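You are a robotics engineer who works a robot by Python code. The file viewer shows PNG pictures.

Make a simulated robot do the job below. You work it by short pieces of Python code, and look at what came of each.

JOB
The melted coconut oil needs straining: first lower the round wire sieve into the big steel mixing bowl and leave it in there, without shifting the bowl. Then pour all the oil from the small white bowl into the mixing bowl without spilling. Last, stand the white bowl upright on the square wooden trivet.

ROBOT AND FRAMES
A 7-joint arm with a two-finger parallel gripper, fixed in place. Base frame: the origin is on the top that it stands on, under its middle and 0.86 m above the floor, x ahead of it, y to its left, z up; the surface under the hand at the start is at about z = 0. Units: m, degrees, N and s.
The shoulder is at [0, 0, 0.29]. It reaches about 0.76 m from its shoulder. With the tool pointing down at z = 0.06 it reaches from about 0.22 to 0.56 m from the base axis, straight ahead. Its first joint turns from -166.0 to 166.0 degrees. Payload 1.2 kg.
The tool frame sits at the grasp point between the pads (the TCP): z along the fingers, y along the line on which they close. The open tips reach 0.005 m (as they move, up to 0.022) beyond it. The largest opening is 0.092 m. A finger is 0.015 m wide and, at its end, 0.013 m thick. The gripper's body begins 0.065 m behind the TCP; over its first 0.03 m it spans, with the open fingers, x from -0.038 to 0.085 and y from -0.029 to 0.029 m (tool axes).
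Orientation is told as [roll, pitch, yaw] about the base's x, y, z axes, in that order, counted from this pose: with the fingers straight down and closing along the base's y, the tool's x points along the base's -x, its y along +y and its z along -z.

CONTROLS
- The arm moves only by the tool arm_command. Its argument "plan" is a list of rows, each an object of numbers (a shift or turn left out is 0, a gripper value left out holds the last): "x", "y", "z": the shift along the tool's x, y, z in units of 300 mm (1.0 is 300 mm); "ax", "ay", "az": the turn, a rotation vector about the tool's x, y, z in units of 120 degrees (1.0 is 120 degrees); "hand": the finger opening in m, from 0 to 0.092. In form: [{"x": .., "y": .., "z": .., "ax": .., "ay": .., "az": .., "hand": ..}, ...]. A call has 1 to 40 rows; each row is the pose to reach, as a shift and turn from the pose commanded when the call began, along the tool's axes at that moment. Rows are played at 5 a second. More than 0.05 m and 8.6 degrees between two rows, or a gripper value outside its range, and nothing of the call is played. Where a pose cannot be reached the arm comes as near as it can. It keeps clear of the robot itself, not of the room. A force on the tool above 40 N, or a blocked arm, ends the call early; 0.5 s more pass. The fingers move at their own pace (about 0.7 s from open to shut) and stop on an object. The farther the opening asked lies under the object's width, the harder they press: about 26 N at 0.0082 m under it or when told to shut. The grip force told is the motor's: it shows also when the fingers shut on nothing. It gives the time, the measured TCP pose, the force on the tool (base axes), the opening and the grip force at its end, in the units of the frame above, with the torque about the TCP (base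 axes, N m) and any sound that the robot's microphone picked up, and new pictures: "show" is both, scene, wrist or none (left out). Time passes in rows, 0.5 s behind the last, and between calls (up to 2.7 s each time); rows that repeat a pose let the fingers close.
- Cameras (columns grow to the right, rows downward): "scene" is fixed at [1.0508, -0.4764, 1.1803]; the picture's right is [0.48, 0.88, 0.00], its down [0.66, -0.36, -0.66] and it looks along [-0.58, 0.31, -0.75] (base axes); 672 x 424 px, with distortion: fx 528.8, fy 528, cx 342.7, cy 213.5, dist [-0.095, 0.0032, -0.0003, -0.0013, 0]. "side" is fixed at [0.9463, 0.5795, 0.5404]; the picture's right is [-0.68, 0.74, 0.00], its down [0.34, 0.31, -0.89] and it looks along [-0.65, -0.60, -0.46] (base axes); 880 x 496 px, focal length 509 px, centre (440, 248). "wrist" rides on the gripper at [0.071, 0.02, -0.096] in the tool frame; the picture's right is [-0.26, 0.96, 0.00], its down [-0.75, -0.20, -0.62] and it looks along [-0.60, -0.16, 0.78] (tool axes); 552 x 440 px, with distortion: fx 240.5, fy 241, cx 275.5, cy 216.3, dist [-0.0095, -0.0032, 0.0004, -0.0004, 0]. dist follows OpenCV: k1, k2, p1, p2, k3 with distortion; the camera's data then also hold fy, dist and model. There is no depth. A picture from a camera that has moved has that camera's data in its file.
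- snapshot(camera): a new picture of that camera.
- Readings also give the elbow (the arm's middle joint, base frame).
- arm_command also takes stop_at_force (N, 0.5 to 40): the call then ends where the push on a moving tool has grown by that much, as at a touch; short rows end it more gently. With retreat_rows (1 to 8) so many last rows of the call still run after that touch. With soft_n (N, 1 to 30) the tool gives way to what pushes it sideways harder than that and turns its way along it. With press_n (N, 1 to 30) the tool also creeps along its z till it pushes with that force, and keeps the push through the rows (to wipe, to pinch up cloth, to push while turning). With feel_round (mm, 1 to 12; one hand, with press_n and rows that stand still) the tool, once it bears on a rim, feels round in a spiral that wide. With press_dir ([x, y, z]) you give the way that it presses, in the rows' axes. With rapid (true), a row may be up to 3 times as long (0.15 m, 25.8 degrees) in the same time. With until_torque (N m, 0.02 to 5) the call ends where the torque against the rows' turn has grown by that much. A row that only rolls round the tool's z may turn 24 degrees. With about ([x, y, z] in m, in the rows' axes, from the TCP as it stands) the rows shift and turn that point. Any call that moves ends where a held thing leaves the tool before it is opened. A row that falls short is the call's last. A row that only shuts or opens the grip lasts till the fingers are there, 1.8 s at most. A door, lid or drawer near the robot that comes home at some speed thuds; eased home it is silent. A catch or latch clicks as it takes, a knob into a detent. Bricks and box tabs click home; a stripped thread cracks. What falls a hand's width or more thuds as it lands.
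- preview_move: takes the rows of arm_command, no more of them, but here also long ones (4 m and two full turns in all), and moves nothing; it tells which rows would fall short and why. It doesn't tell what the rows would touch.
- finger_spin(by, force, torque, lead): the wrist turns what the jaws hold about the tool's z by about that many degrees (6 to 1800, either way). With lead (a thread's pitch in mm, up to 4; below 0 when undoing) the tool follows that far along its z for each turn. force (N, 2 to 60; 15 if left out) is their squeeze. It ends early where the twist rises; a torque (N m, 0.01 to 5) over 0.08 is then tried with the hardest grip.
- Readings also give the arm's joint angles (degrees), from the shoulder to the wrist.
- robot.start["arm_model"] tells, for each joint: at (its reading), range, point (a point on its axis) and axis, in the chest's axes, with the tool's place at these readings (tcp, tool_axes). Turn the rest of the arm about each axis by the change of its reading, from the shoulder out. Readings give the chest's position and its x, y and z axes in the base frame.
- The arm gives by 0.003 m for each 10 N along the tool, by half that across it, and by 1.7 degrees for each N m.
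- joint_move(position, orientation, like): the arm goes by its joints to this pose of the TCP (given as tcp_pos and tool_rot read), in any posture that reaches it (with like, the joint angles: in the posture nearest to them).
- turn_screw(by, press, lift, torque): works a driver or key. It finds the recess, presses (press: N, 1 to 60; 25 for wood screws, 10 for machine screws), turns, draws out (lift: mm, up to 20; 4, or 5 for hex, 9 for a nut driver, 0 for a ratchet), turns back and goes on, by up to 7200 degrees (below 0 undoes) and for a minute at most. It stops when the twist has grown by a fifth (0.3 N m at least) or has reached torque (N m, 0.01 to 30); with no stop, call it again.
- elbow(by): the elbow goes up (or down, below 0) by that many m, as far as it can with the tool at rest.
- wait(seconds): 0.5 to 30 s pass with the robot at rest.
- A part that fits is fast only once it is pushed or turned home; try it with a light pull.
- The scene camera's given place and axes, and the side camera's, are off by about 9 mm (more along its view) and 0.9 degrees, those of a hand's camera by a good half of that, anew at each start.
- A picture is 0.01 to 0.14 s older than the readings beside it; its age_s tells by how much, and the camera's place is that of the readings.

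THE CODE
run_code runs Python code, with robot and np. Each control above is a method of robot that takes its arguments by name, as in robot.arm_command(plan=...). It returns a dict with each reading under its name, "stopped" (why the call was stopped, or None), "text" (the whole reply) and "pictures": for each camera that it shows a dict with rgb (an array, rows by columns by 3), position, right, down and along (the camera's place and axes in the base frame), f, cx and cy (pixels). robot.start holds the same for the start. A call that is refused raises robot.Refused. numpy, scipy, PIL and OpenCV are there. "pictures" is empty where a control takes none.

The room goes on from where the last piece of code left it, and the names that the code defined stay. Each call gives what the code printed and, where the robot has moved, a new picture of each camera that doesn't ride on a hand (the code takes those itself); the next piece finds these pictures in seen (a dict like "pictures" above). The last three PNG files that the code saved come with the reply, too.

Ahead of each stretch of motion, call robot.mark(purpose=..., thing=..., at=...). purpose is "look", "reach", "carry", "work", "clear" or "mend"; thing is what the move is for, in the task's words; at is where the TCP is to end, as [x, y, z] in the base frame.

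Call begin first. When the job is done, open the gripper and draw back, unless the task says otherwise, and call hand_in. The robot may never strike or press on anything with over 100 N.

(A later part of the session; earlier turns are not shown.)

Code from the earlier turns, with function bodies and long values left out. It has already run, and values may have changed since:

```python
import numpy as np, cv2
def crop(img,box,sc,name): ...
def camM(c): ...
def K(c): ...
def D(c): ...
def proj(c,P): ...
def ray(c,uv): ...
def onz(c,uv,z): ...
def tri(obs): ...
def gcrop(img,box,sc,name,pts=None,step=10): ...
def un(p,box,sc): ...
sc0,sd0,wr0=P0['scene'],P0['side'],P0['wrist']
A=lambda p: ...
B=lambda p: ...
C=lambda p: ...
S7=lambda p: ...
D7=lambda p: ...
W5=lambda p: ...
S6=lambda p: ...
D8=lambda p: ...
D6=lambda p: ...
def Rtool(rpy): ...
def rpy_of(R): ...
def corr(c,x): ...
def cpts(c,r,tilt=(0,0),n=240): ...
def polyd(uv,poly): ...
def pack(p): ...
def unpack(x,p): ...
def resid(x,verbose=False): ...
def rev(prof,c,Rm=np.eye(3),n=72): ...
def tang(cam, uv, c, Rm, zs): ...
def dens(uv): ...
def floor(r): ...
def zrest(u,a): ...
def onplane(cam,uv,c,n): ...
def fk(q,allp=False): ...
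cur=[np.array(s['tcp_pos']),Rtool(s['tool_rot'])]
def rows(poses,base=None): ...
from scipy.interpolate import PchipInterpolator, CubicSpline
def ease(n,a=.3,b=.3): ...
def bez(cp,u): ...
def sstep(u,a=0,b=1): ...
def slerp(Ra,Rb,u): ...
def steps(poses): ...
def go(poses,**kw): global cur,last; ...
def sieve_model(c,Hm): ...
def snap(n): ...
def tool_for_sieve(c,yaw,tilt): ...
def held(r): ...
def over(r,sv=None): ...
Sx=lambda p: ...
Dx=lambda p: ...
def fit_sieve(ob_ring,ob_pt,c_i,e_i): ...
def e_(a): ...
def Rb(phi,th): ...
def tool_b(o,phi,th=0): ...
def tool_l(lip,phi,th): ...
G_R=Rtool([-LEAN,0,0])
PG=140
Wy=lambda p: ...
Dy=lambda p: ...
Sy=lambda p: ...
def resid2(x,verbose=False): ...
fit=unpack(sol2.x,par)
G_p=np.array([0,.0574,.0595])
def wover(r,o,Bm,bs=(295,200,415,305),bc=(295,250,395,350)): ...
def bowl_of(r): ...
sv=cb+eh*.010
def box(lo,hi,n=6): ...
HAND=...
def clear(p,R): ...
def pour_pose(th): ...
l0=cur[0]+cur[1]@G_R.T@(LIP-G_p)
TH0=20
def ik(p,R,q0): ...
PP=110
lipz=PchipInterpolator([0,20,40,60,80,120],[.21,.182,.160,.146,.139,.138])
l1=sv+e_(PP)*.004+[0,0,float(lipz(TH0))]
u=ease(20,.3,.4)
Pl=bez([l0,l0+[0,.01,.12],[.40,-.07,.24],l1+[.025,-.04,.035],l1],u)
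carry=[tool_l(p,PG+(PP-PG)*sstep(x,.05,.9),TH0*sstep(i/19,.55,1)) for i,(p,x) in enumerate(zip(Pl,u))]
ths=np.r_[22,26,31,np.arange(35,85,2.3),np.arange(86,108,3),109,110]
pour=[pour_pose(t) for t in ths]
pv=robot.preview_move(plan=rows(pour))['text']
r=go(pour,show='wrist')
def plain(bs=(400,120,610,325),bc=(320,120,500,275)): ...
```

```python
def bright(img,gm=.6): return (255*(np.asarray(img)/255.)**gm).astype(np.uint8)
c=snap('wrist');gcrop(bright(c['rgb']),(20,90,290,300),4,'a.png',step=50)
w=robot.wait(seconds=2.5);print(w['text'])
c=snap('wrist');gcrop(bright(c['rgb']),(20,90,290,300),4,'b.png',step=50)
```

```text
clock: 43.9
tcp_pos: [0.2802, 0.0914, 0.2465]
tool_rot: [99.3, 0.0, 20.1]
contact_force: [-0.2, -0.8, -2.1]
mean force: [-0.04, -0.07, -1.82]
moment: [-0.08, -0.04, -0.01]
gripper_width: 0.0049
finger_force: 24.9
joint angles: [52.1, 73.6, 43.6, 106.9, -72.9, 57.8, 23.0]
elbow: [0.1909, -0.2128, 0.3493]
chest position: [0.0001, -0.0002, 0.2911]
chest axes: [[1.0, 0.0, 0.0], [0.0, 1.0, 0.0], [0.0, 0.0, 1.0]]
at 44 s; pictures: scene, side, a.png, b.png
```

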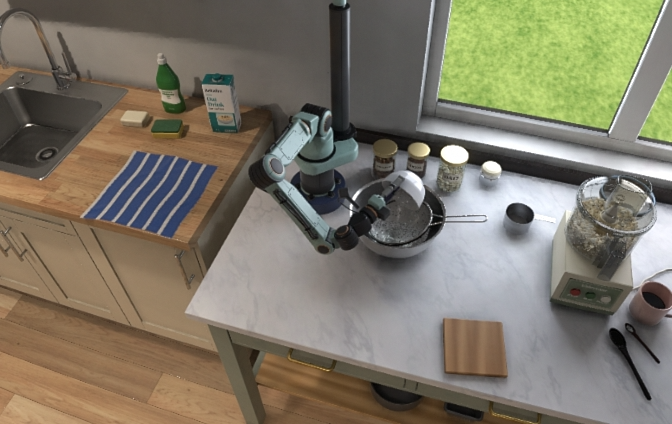

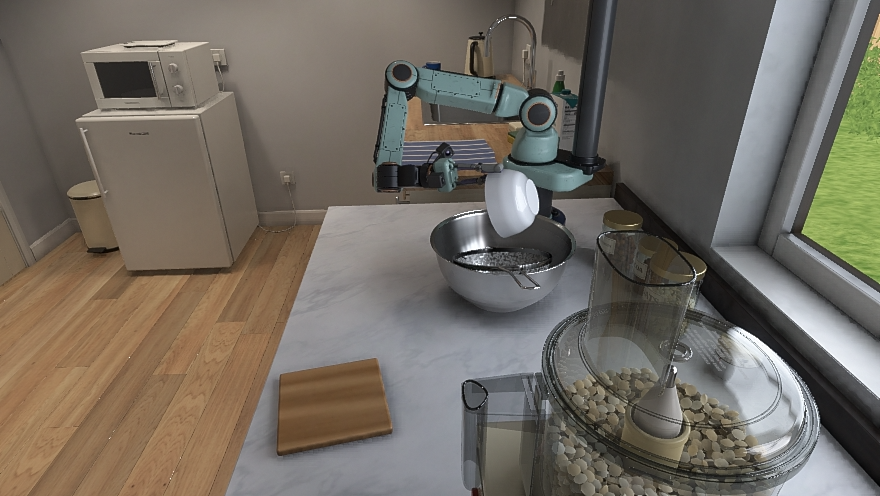

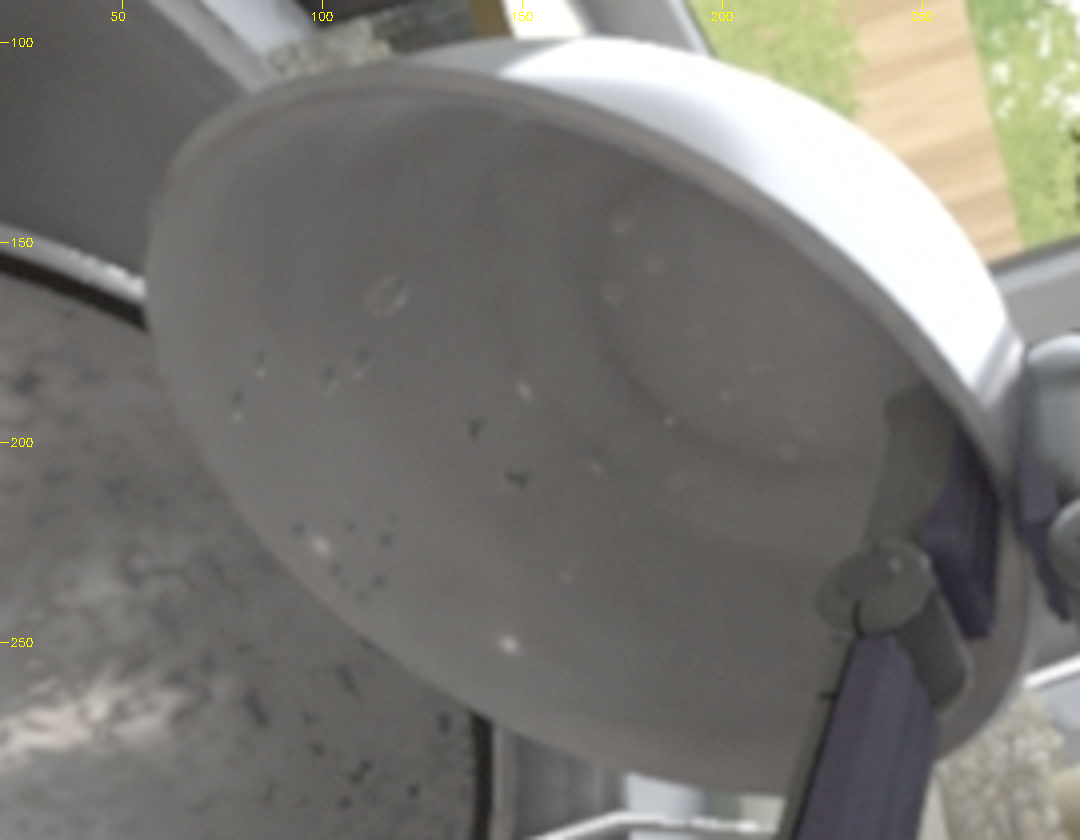

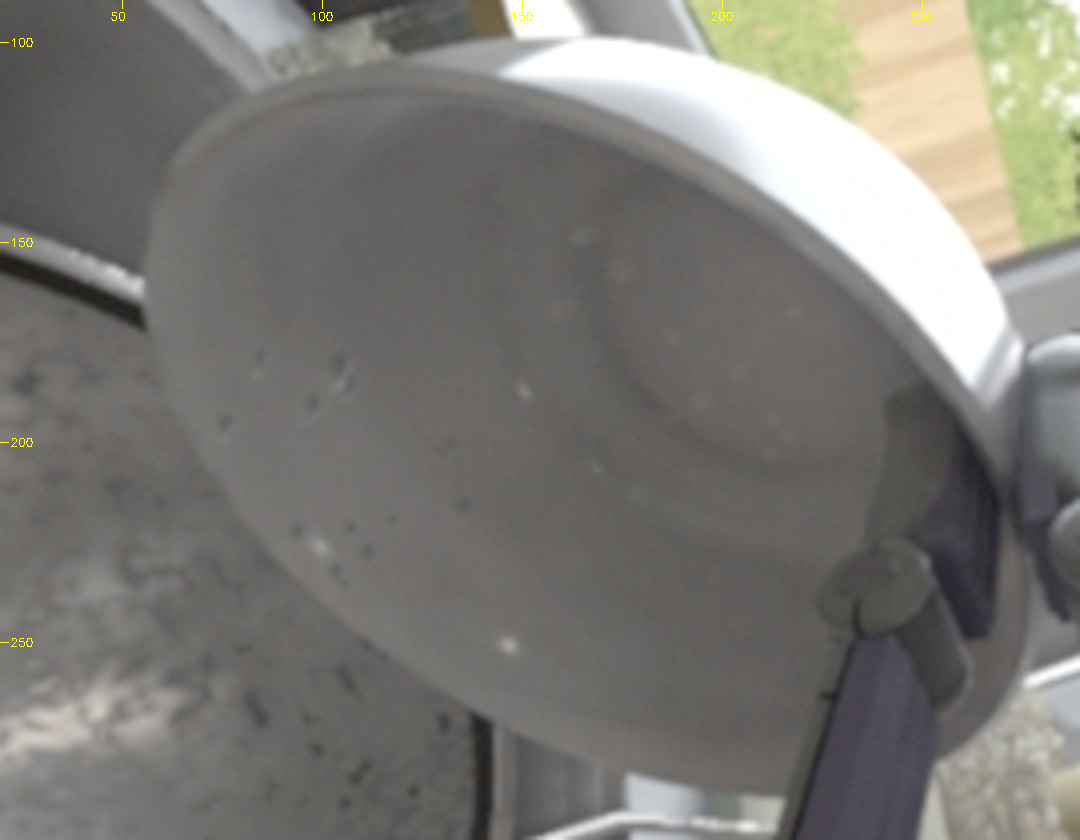

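```python
ct=np.r_[np.mean([fit['t%d'%i] for i in range(4)],0),.008];PT=180+np.degrees(np.arctan2(ct[1],ct[0]))
dest=ct+e_(PT)*.009;print(ct,dest,PT)
MID=np.array([0,0,.04])
def mid_of(t): return t[0]+t[1]@G_R.T@(MID-G_p)
def tool_m(m,phi,th): return tool_b(m-Rb(phi,th)@MID,phi,th)
back=[pour_pose(t) for t in (108,104,98,91,84,77,70,63)]
m0=mid_of(back[-1]);m1=dest+MID+[0,0,.022]
n=22;u=ease(n,.35,.35);k=np.arange(1,n+1)/n
Pm=bez([m0,m0+[0,.02,.05],[.48,.12,.26],m1+[-.02,0,.14],m1],u)
th=63*np.clip(1-k/.75,0,1)**1.8
fw=[tool_m(m,PP+(PT-PP)*sstep(x,.05,.95),t) for m,x,t in zip(Pm,k,th)]
poses=back+fw;cl=np.array([clear(*t) for t in poses]);print(steps(poses),cl.T)
print([round(float(np.linalg.norm(p-R[:,2]*.196-[0,0,.291])),3) for p,R in poses+[tool_b(dest,PT)]])
pv=robot.preview_move(plan=rows(poses+[tool_b(dest+[0,0,z],PT) for z in (.01,0,-.005)]))['text'];print(pv)
assert 'every row' in pv and cl.min()>.025 and steps(poses)[0]<.05 and steps(poses)[1]<8.5
robot.mark(purpose='carry',thing='small white bowl',at=list(map(float,tool_b(dest,PT)[0])))
r=go(poses,show='wrist')
wover(r,*bowl_of(r),bs=(250,260,450,470),bc=(410,260,540,390))
```

```text
[0.64752139 0.09943037 0.008     ] [0.63862566 0.09806439 0.008     ] 188.72988490837486
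(np.float64(0.0341), np.float64(7.0)) [[0.054 0.054 0.053 0.05  0.046 0.042 0.038 0.035 0.037 0.041 0.046 0.051
  0.054 0.056 0.058 0.059 0.063 0.069 0.078 0.094 0.113 0.131 0.148 0.161
  0.171 0.177 0.182 0.186 0.188 0.188]
 [0.065 0.076 0.091 0.109 0.123 0.118 0.113 0.107 0.106 0.107 0.112 0.116
  0.12  0.118 0.115 0.111 0.106 0.1   0.1   0.103 0.106 0.116 0.13  0.143
  0.141 0.137 0.135 0.133 0.133 0.132]]
[0.363, 0.357, 0.349, 0.339, 0.331, 0.323, 0.318, 0.314, 0.315, 0.321, 0.335, 0.353, 0.373, 0.394, 0.414, 0.434, 0.451, 0.465, 0.477, 0.488, 0.5, 0.511, 0.522, 0.531, 0.539, 0.544, 0.548, 0.55, 0.551, 0.551, 0.552]
every row is in reach
clock: 50.4
tcp_pos: [0.5815, 0.0894, 0.0895]
tool_rot: [-10.8, -0.1, 98.9]
contact_force: [-0.4, -1.4, -2.2]
moment: [-0.01, 0.15, -0.01]
gripper_width: 0.0049
finger_force: 24.9
joint angles: [-9.3, 73.5, -6.5, 36.0, -12.6, 58.9, -79.4]
elbow: [0.2814, 0.0405, 0.3429]
joints allow a turn about the tool's z of: [300.0, -120.0]
chest position: [0.0001, -0.0002, 0.2911]
chest axes: [[1.0, 0.0, 0.0], [0.0, 1.0, 0.0], [0.0, 0.0, 1.0]]
aim [0.5819 0.0894 0.0895] [-11.    0.   98.7]
at 50 s; pictures: scene, side, a.png, b.png, c.png
```

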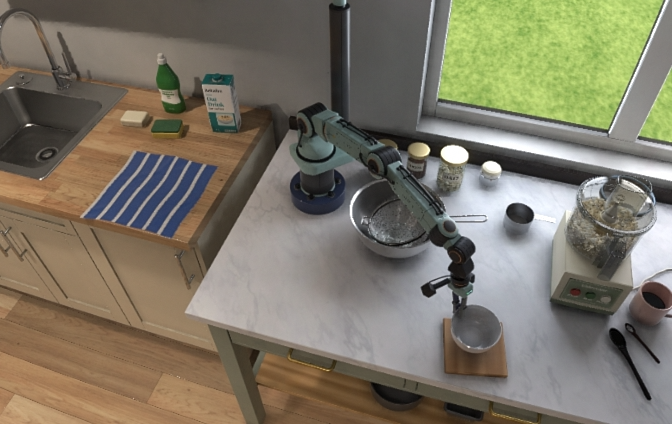

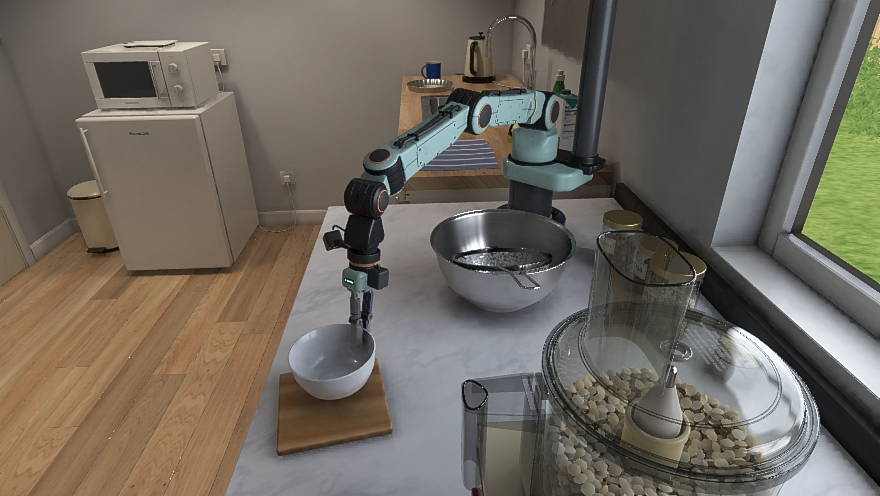

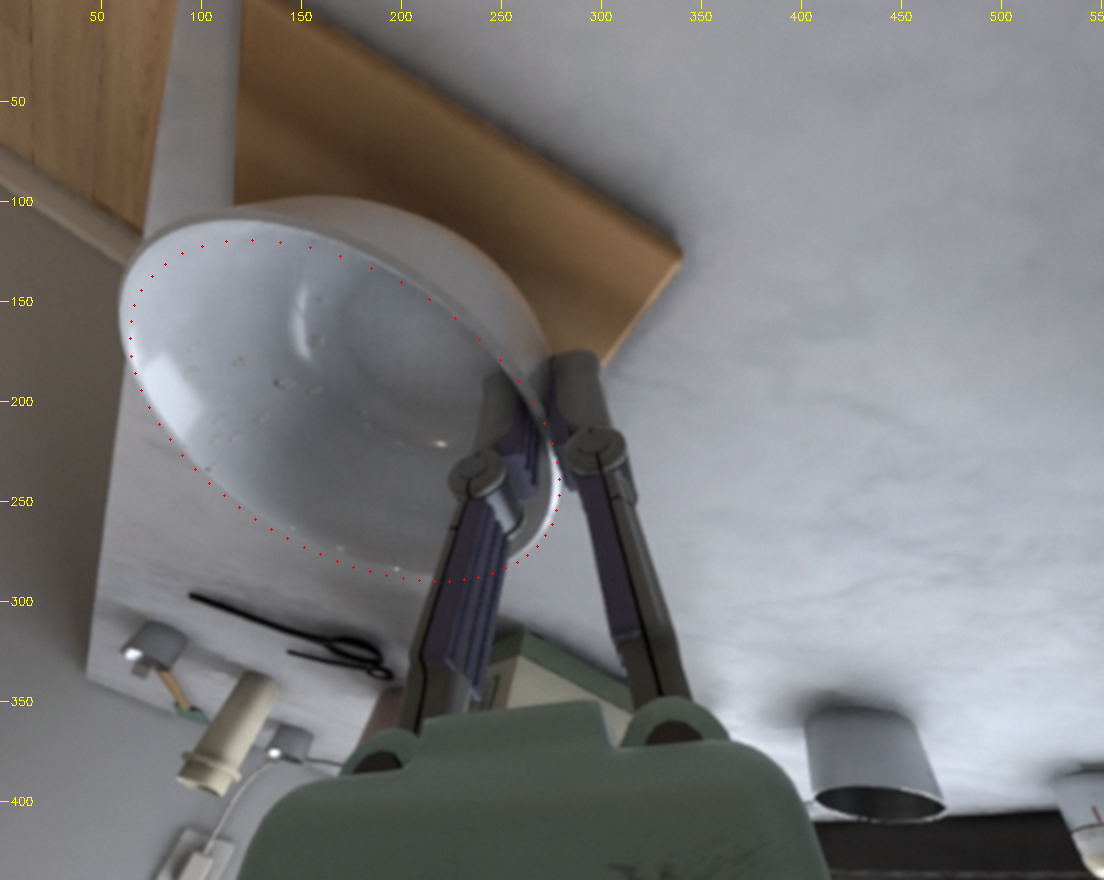

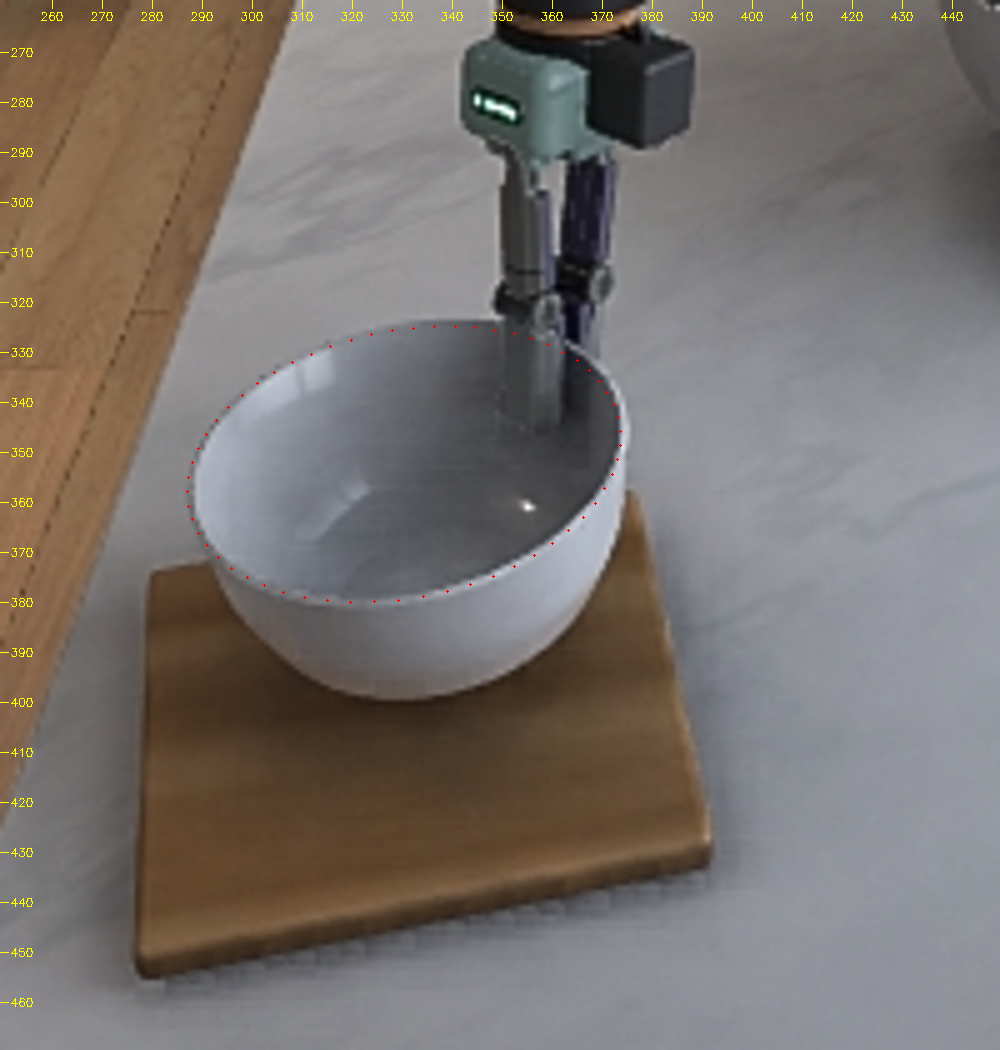

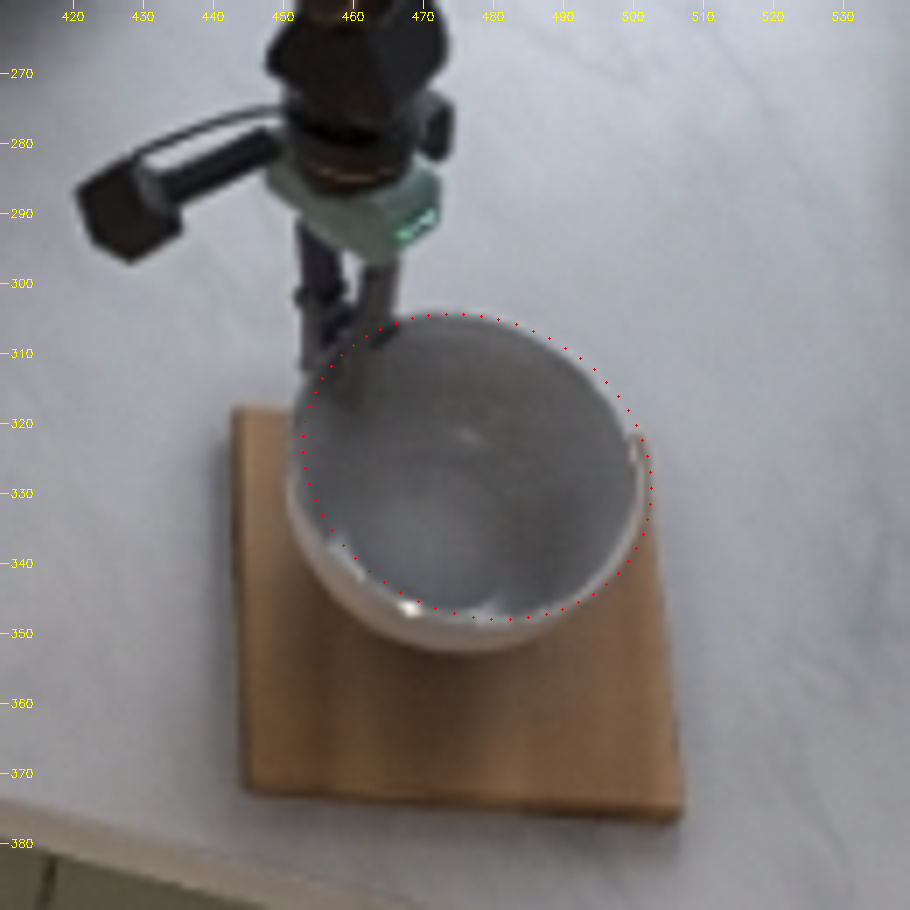

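```python
d2=dest+[.003,.002,0]
zs_=[.018,.013,.009,.006,.004,.002,0,-.0015,-.003]
poses=[tool_b(dest+(d2-dest)*min(1,(i+1)/3)+[0,0,z],PT) for i,z in enumerate(zs_)]
pv=robot.preview_move(plan=rows(poses))['text'];print(pv)
if 'every row' not in pv: poses=[tool_b(dest+[0,0,z],PT) for z in zs_]
r=go(poses,stop_at_force=3.0,show='wrist')
wover(r,*bowl_of(r),bs=(250,260,450,470),bc=(410,260,540,390))
```

```text
every row is in reach
clock: 52.6
tcp_pos: [0.5837, 0.0924, 0.0703]
tool_rot: [-11.2, -0.1, 99.0]
contact_force: [0.5, -1.0, -0.6]
moment: [-0.01, 0.04, -0.02]
gripper_width: 0.0049
finger_force: 24.9
joint angles: [-9.4, 77.2, -6.2, 32.4, -12.1, 58.7, -79.4]
elbow: [0.2875, 0.0419, 0.3276]
joints allow a turn about the tool's z of: [290.0, -110.0]
chest position: [0.0001, -0.0002, 0.2911]
chest axes: [[1.0, 0.0, 0.0], [0.0, 1.0, 0.0], [0.0, 0.0, 1.0]]
stopped in row 8: the force on the tool changed by as much as was asked; the commanded pose now lies on the row's line, as far along as the tool got
aim [0.5849 0.0914 0.0645] [-11.    0.   98.7]
at 53 s; pictures: scene, side, a.png, b.png, c.png
```

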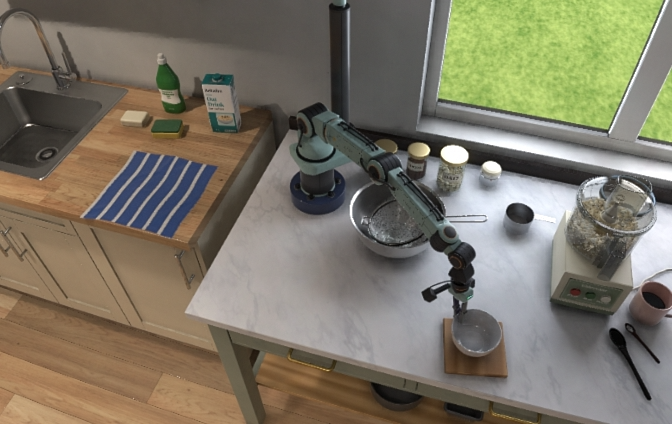

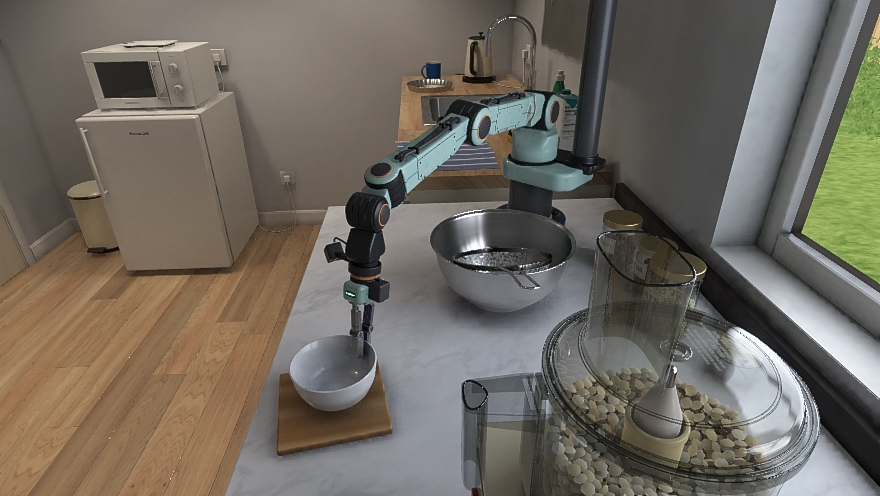

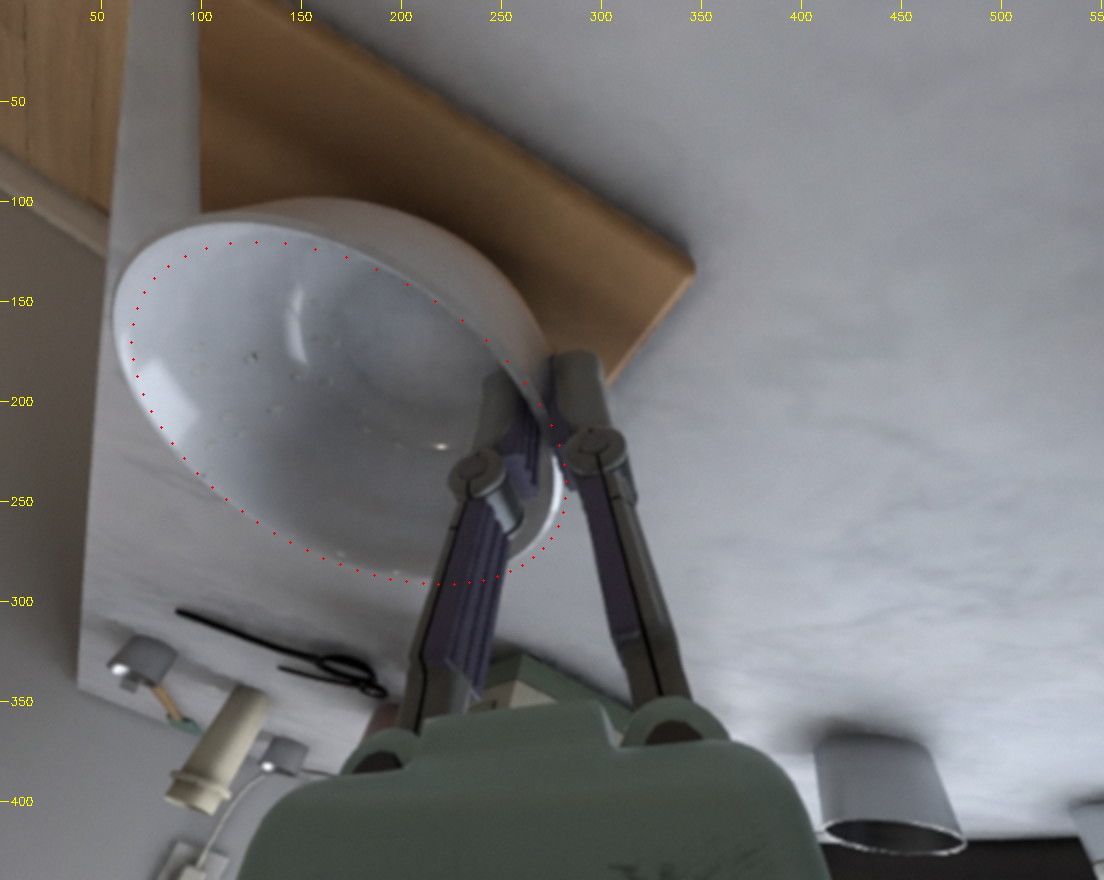

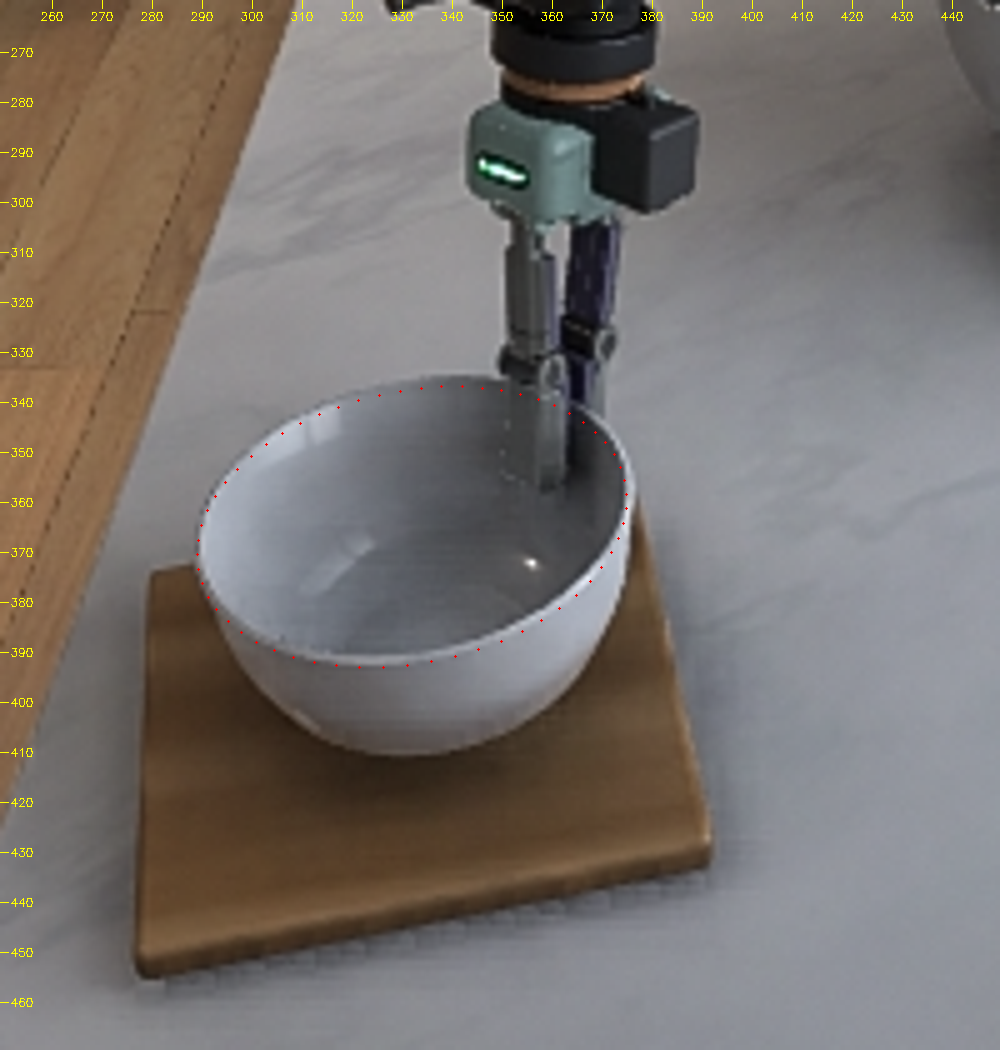

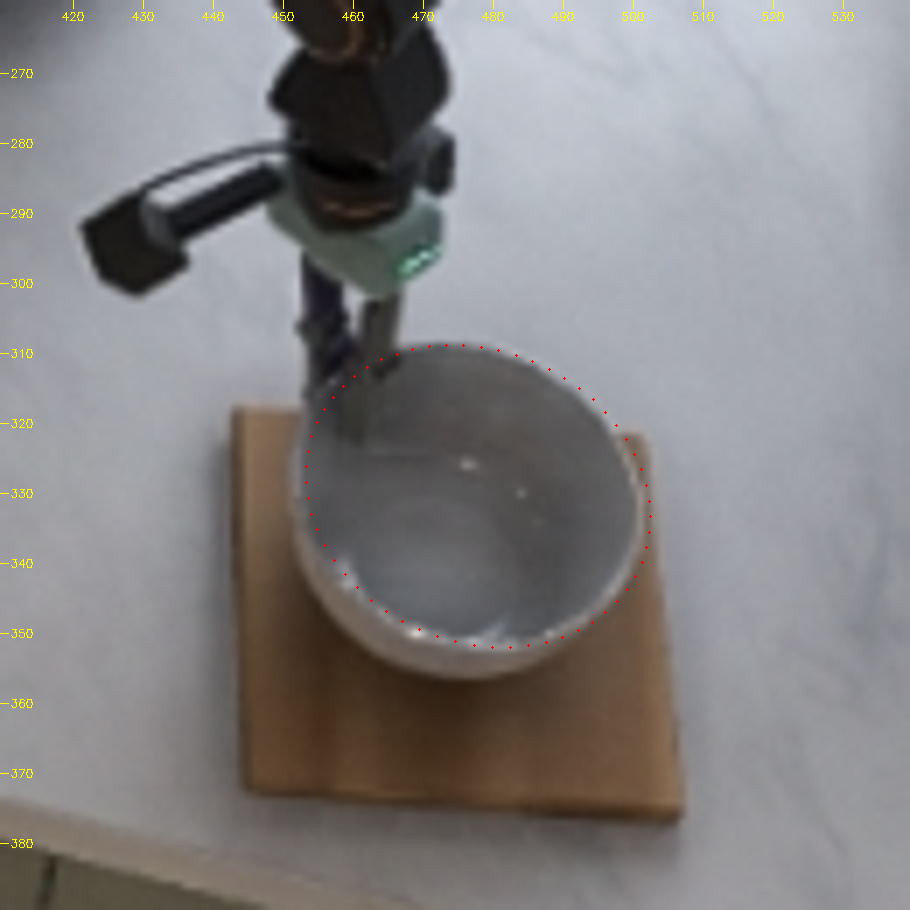

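```python
p0,Ra=cur;pe=p0+[-.075,-.03,.17]
u=ease(10,.45,.35);P=bez([p0,p0-Ra[:,2]*.07,p0-Ra[:,2]*.13,pe],u)
poses=[(p0,Ra,.035)]+[(p,Ra,float(.035+.057*sstep(x,.25,.9))) for p,x in zip(P,u)]
print(steps(poses));pv=robot.preview_move(plan=rows(poses))['text'];print(pv);assert 'every row' in pv
robot.mark(purpose='clear',thing='small white bowl',at=list(map(float,pe)))
r=go(poses)
plain(bs=(250,170,620,470),bc=(290,130,560,390))
```

```text
(np.float64(0.0322), np.float64(0.0))
every row is in reach
clock: 55.6
tcp_pos: [0.5101, 0.0622, 0.2401]
tool_rot: [-10.9, -0.5, 99.0]
contact_force: [-0.4, 0.7, -0.3]
moment: [-0.03, 0.02, 0.0]
gripper_width: 0.0921
finger_force: 0.1
joint angles: [-10.8, 41.2, -11.3, 67.3, -18.2, 59.8, -79.2]
elbow: [0.2107, 0.0354, 0.4902]
joints allow a turn about the tool's z of: [320.0, -140.0]
chest position: [0.0001, -0.0002, 0.2911]
chest axes: [[1.0, 0.0, 0.0], [0.0, 1.0, 0.0], [0.0, 0.0, 1.0]]
aim [0.5087 0.0624 0.2403] [-11.2  -0.1  99. ]
at 56 s; pictures: scene, side, a.png, b.png, c.png
```

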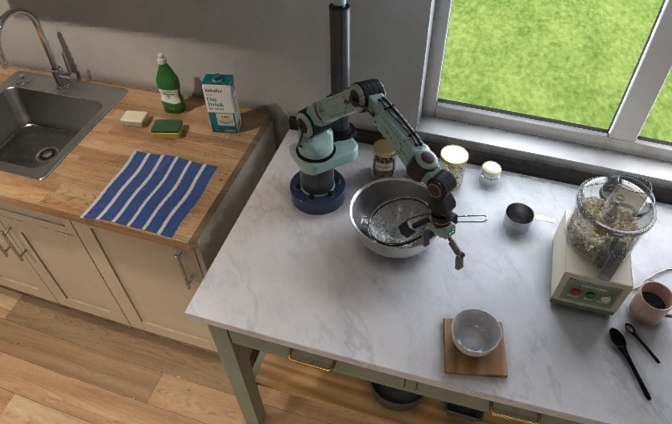

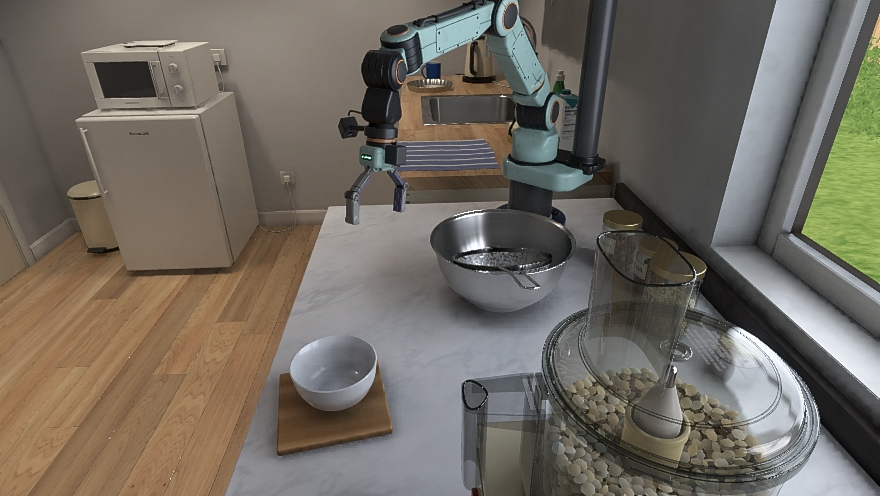

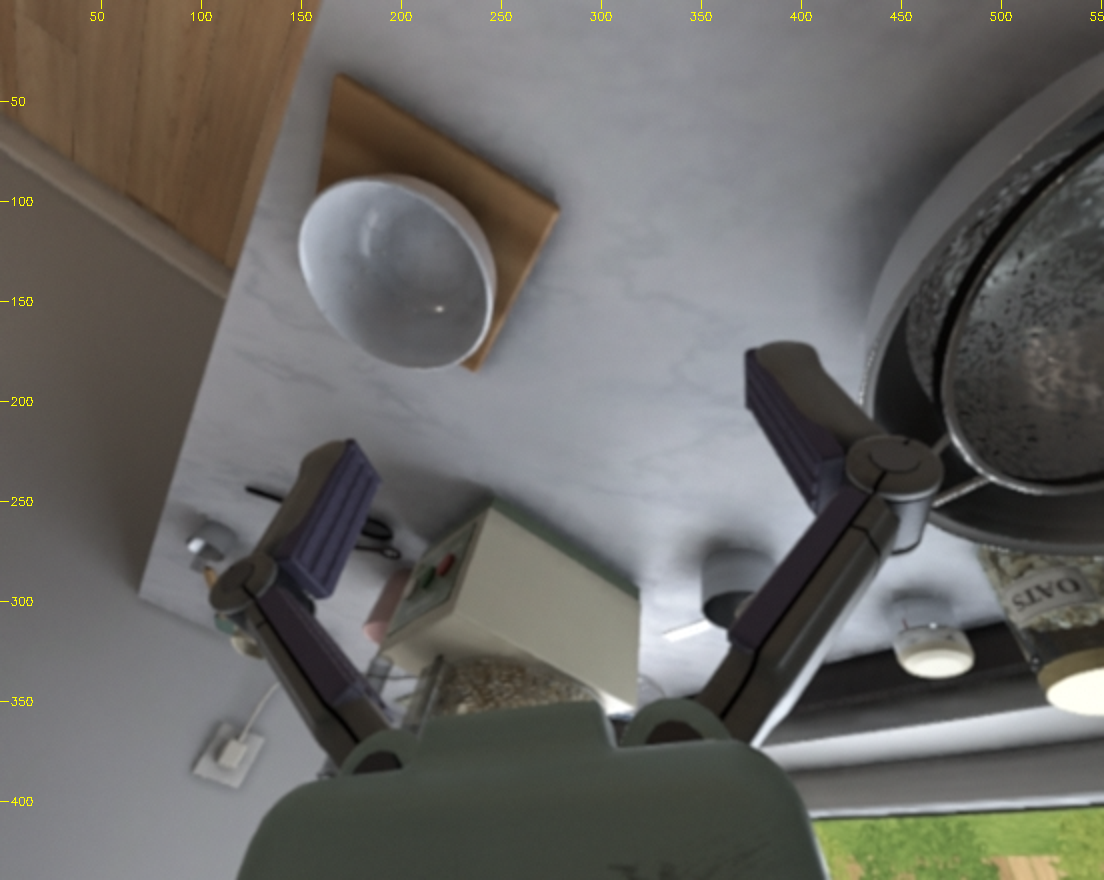

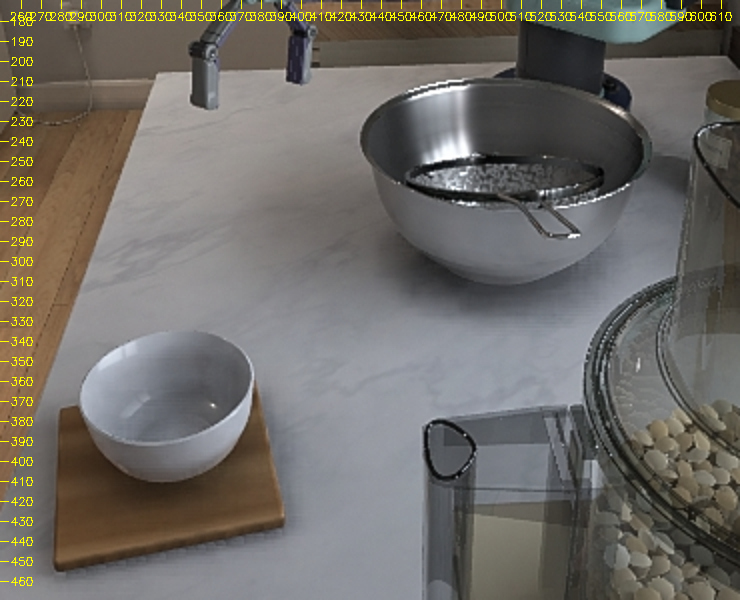

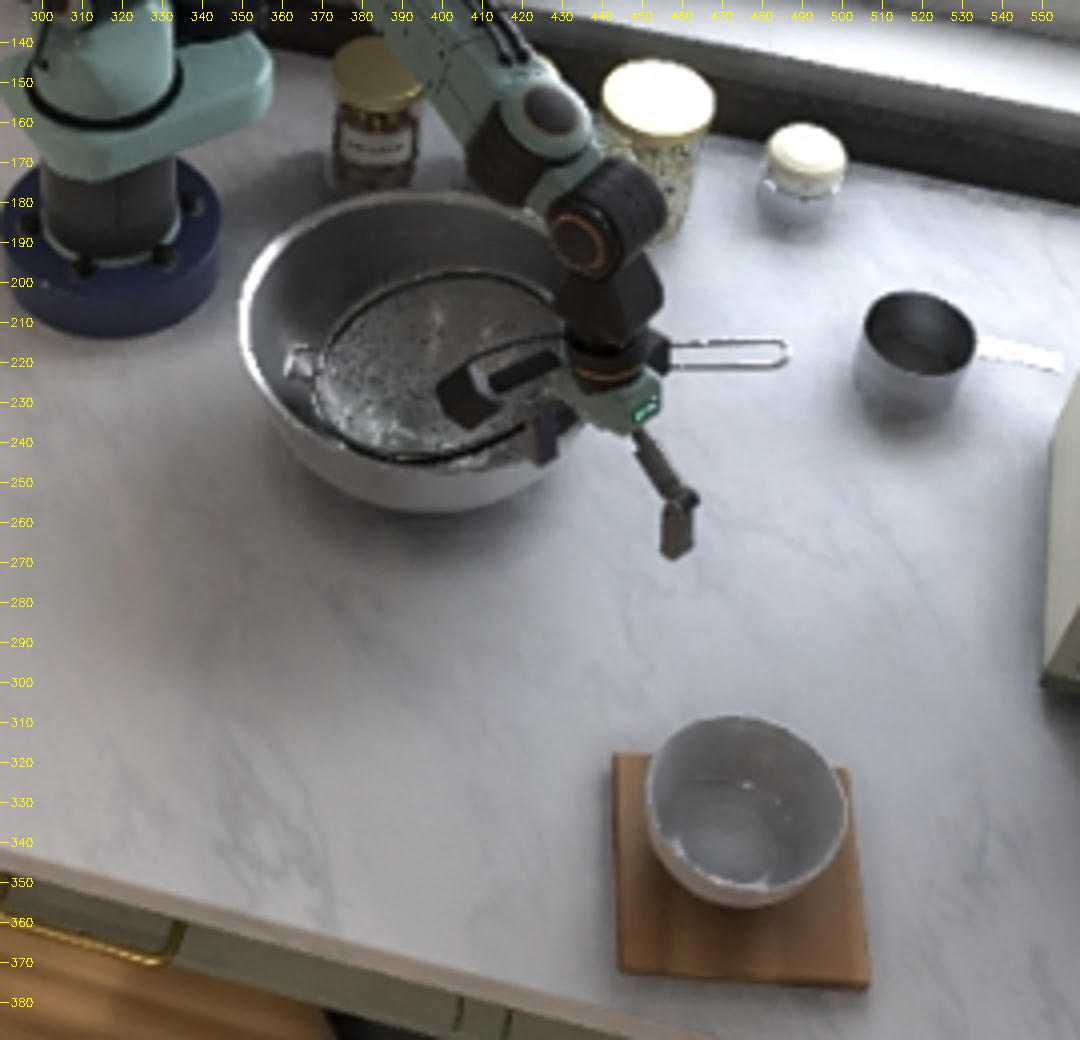

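```python
for n,c0_,f_ in (('scene',sc0,'a.png'),('side',sd0,'b.png')):
    a=cv2.GaussianBlur(snap(n)['rgb'].astype(np.float32),(3,3),0);b=cv2.GaussianBlur(c0_['rgb'].astype(np.float32),(3,3),0)
    d=np.clip(128+3*(a-b*np.median(a/(b+1e-3))),0,255)
    gcrop(d,(180,100,672,424) if n=='scene' else (220,150,760,496),2,f_,step=50)
c=snap('wrist');gcrop(bright(c['rgb']),(400,20,552,290),4,'c.png',step=50)
```

```text
at 56 s; pictures: a.png, b.png, c.png
```

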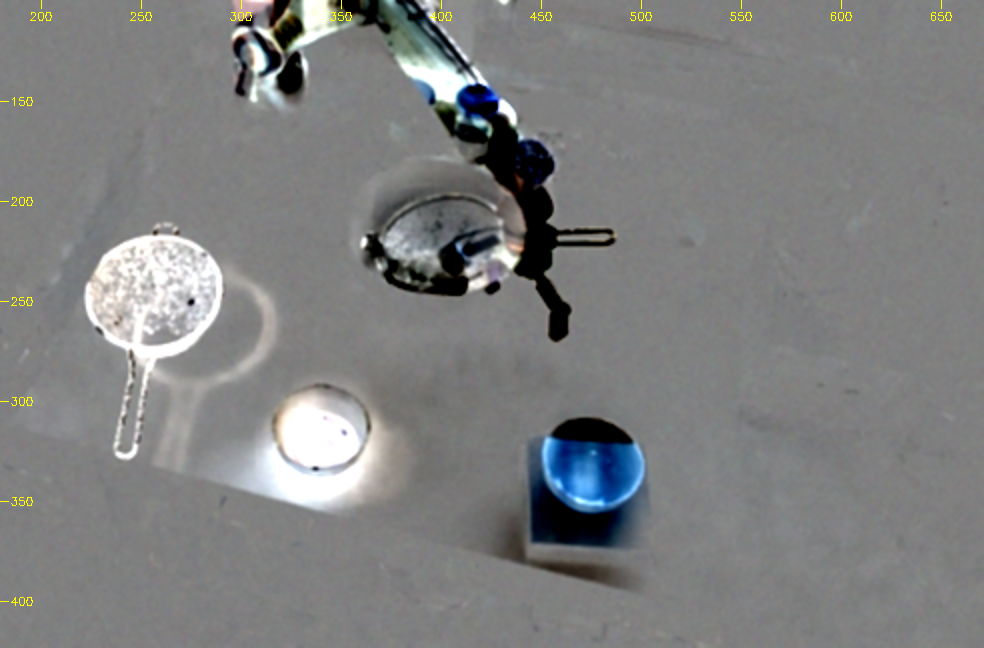

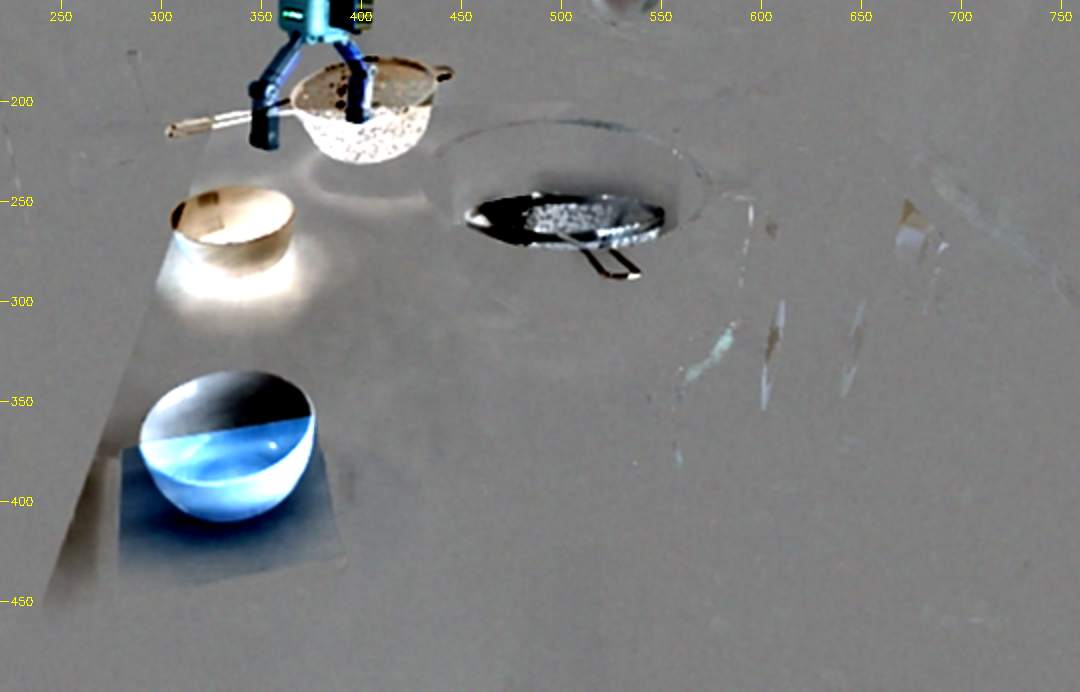

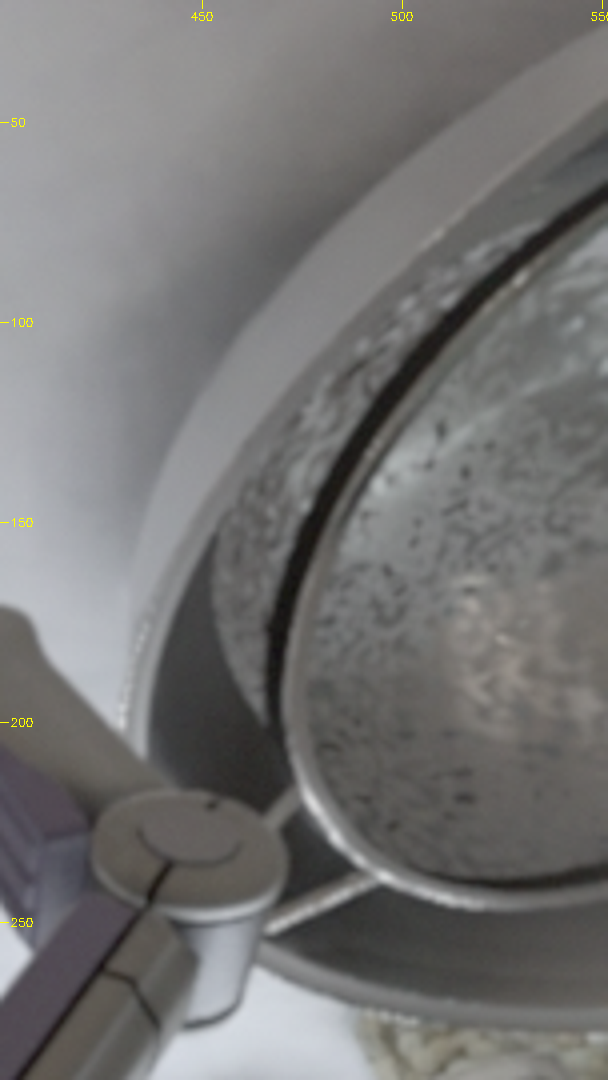

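Request:
hand_in()

```text
Handed in.
```

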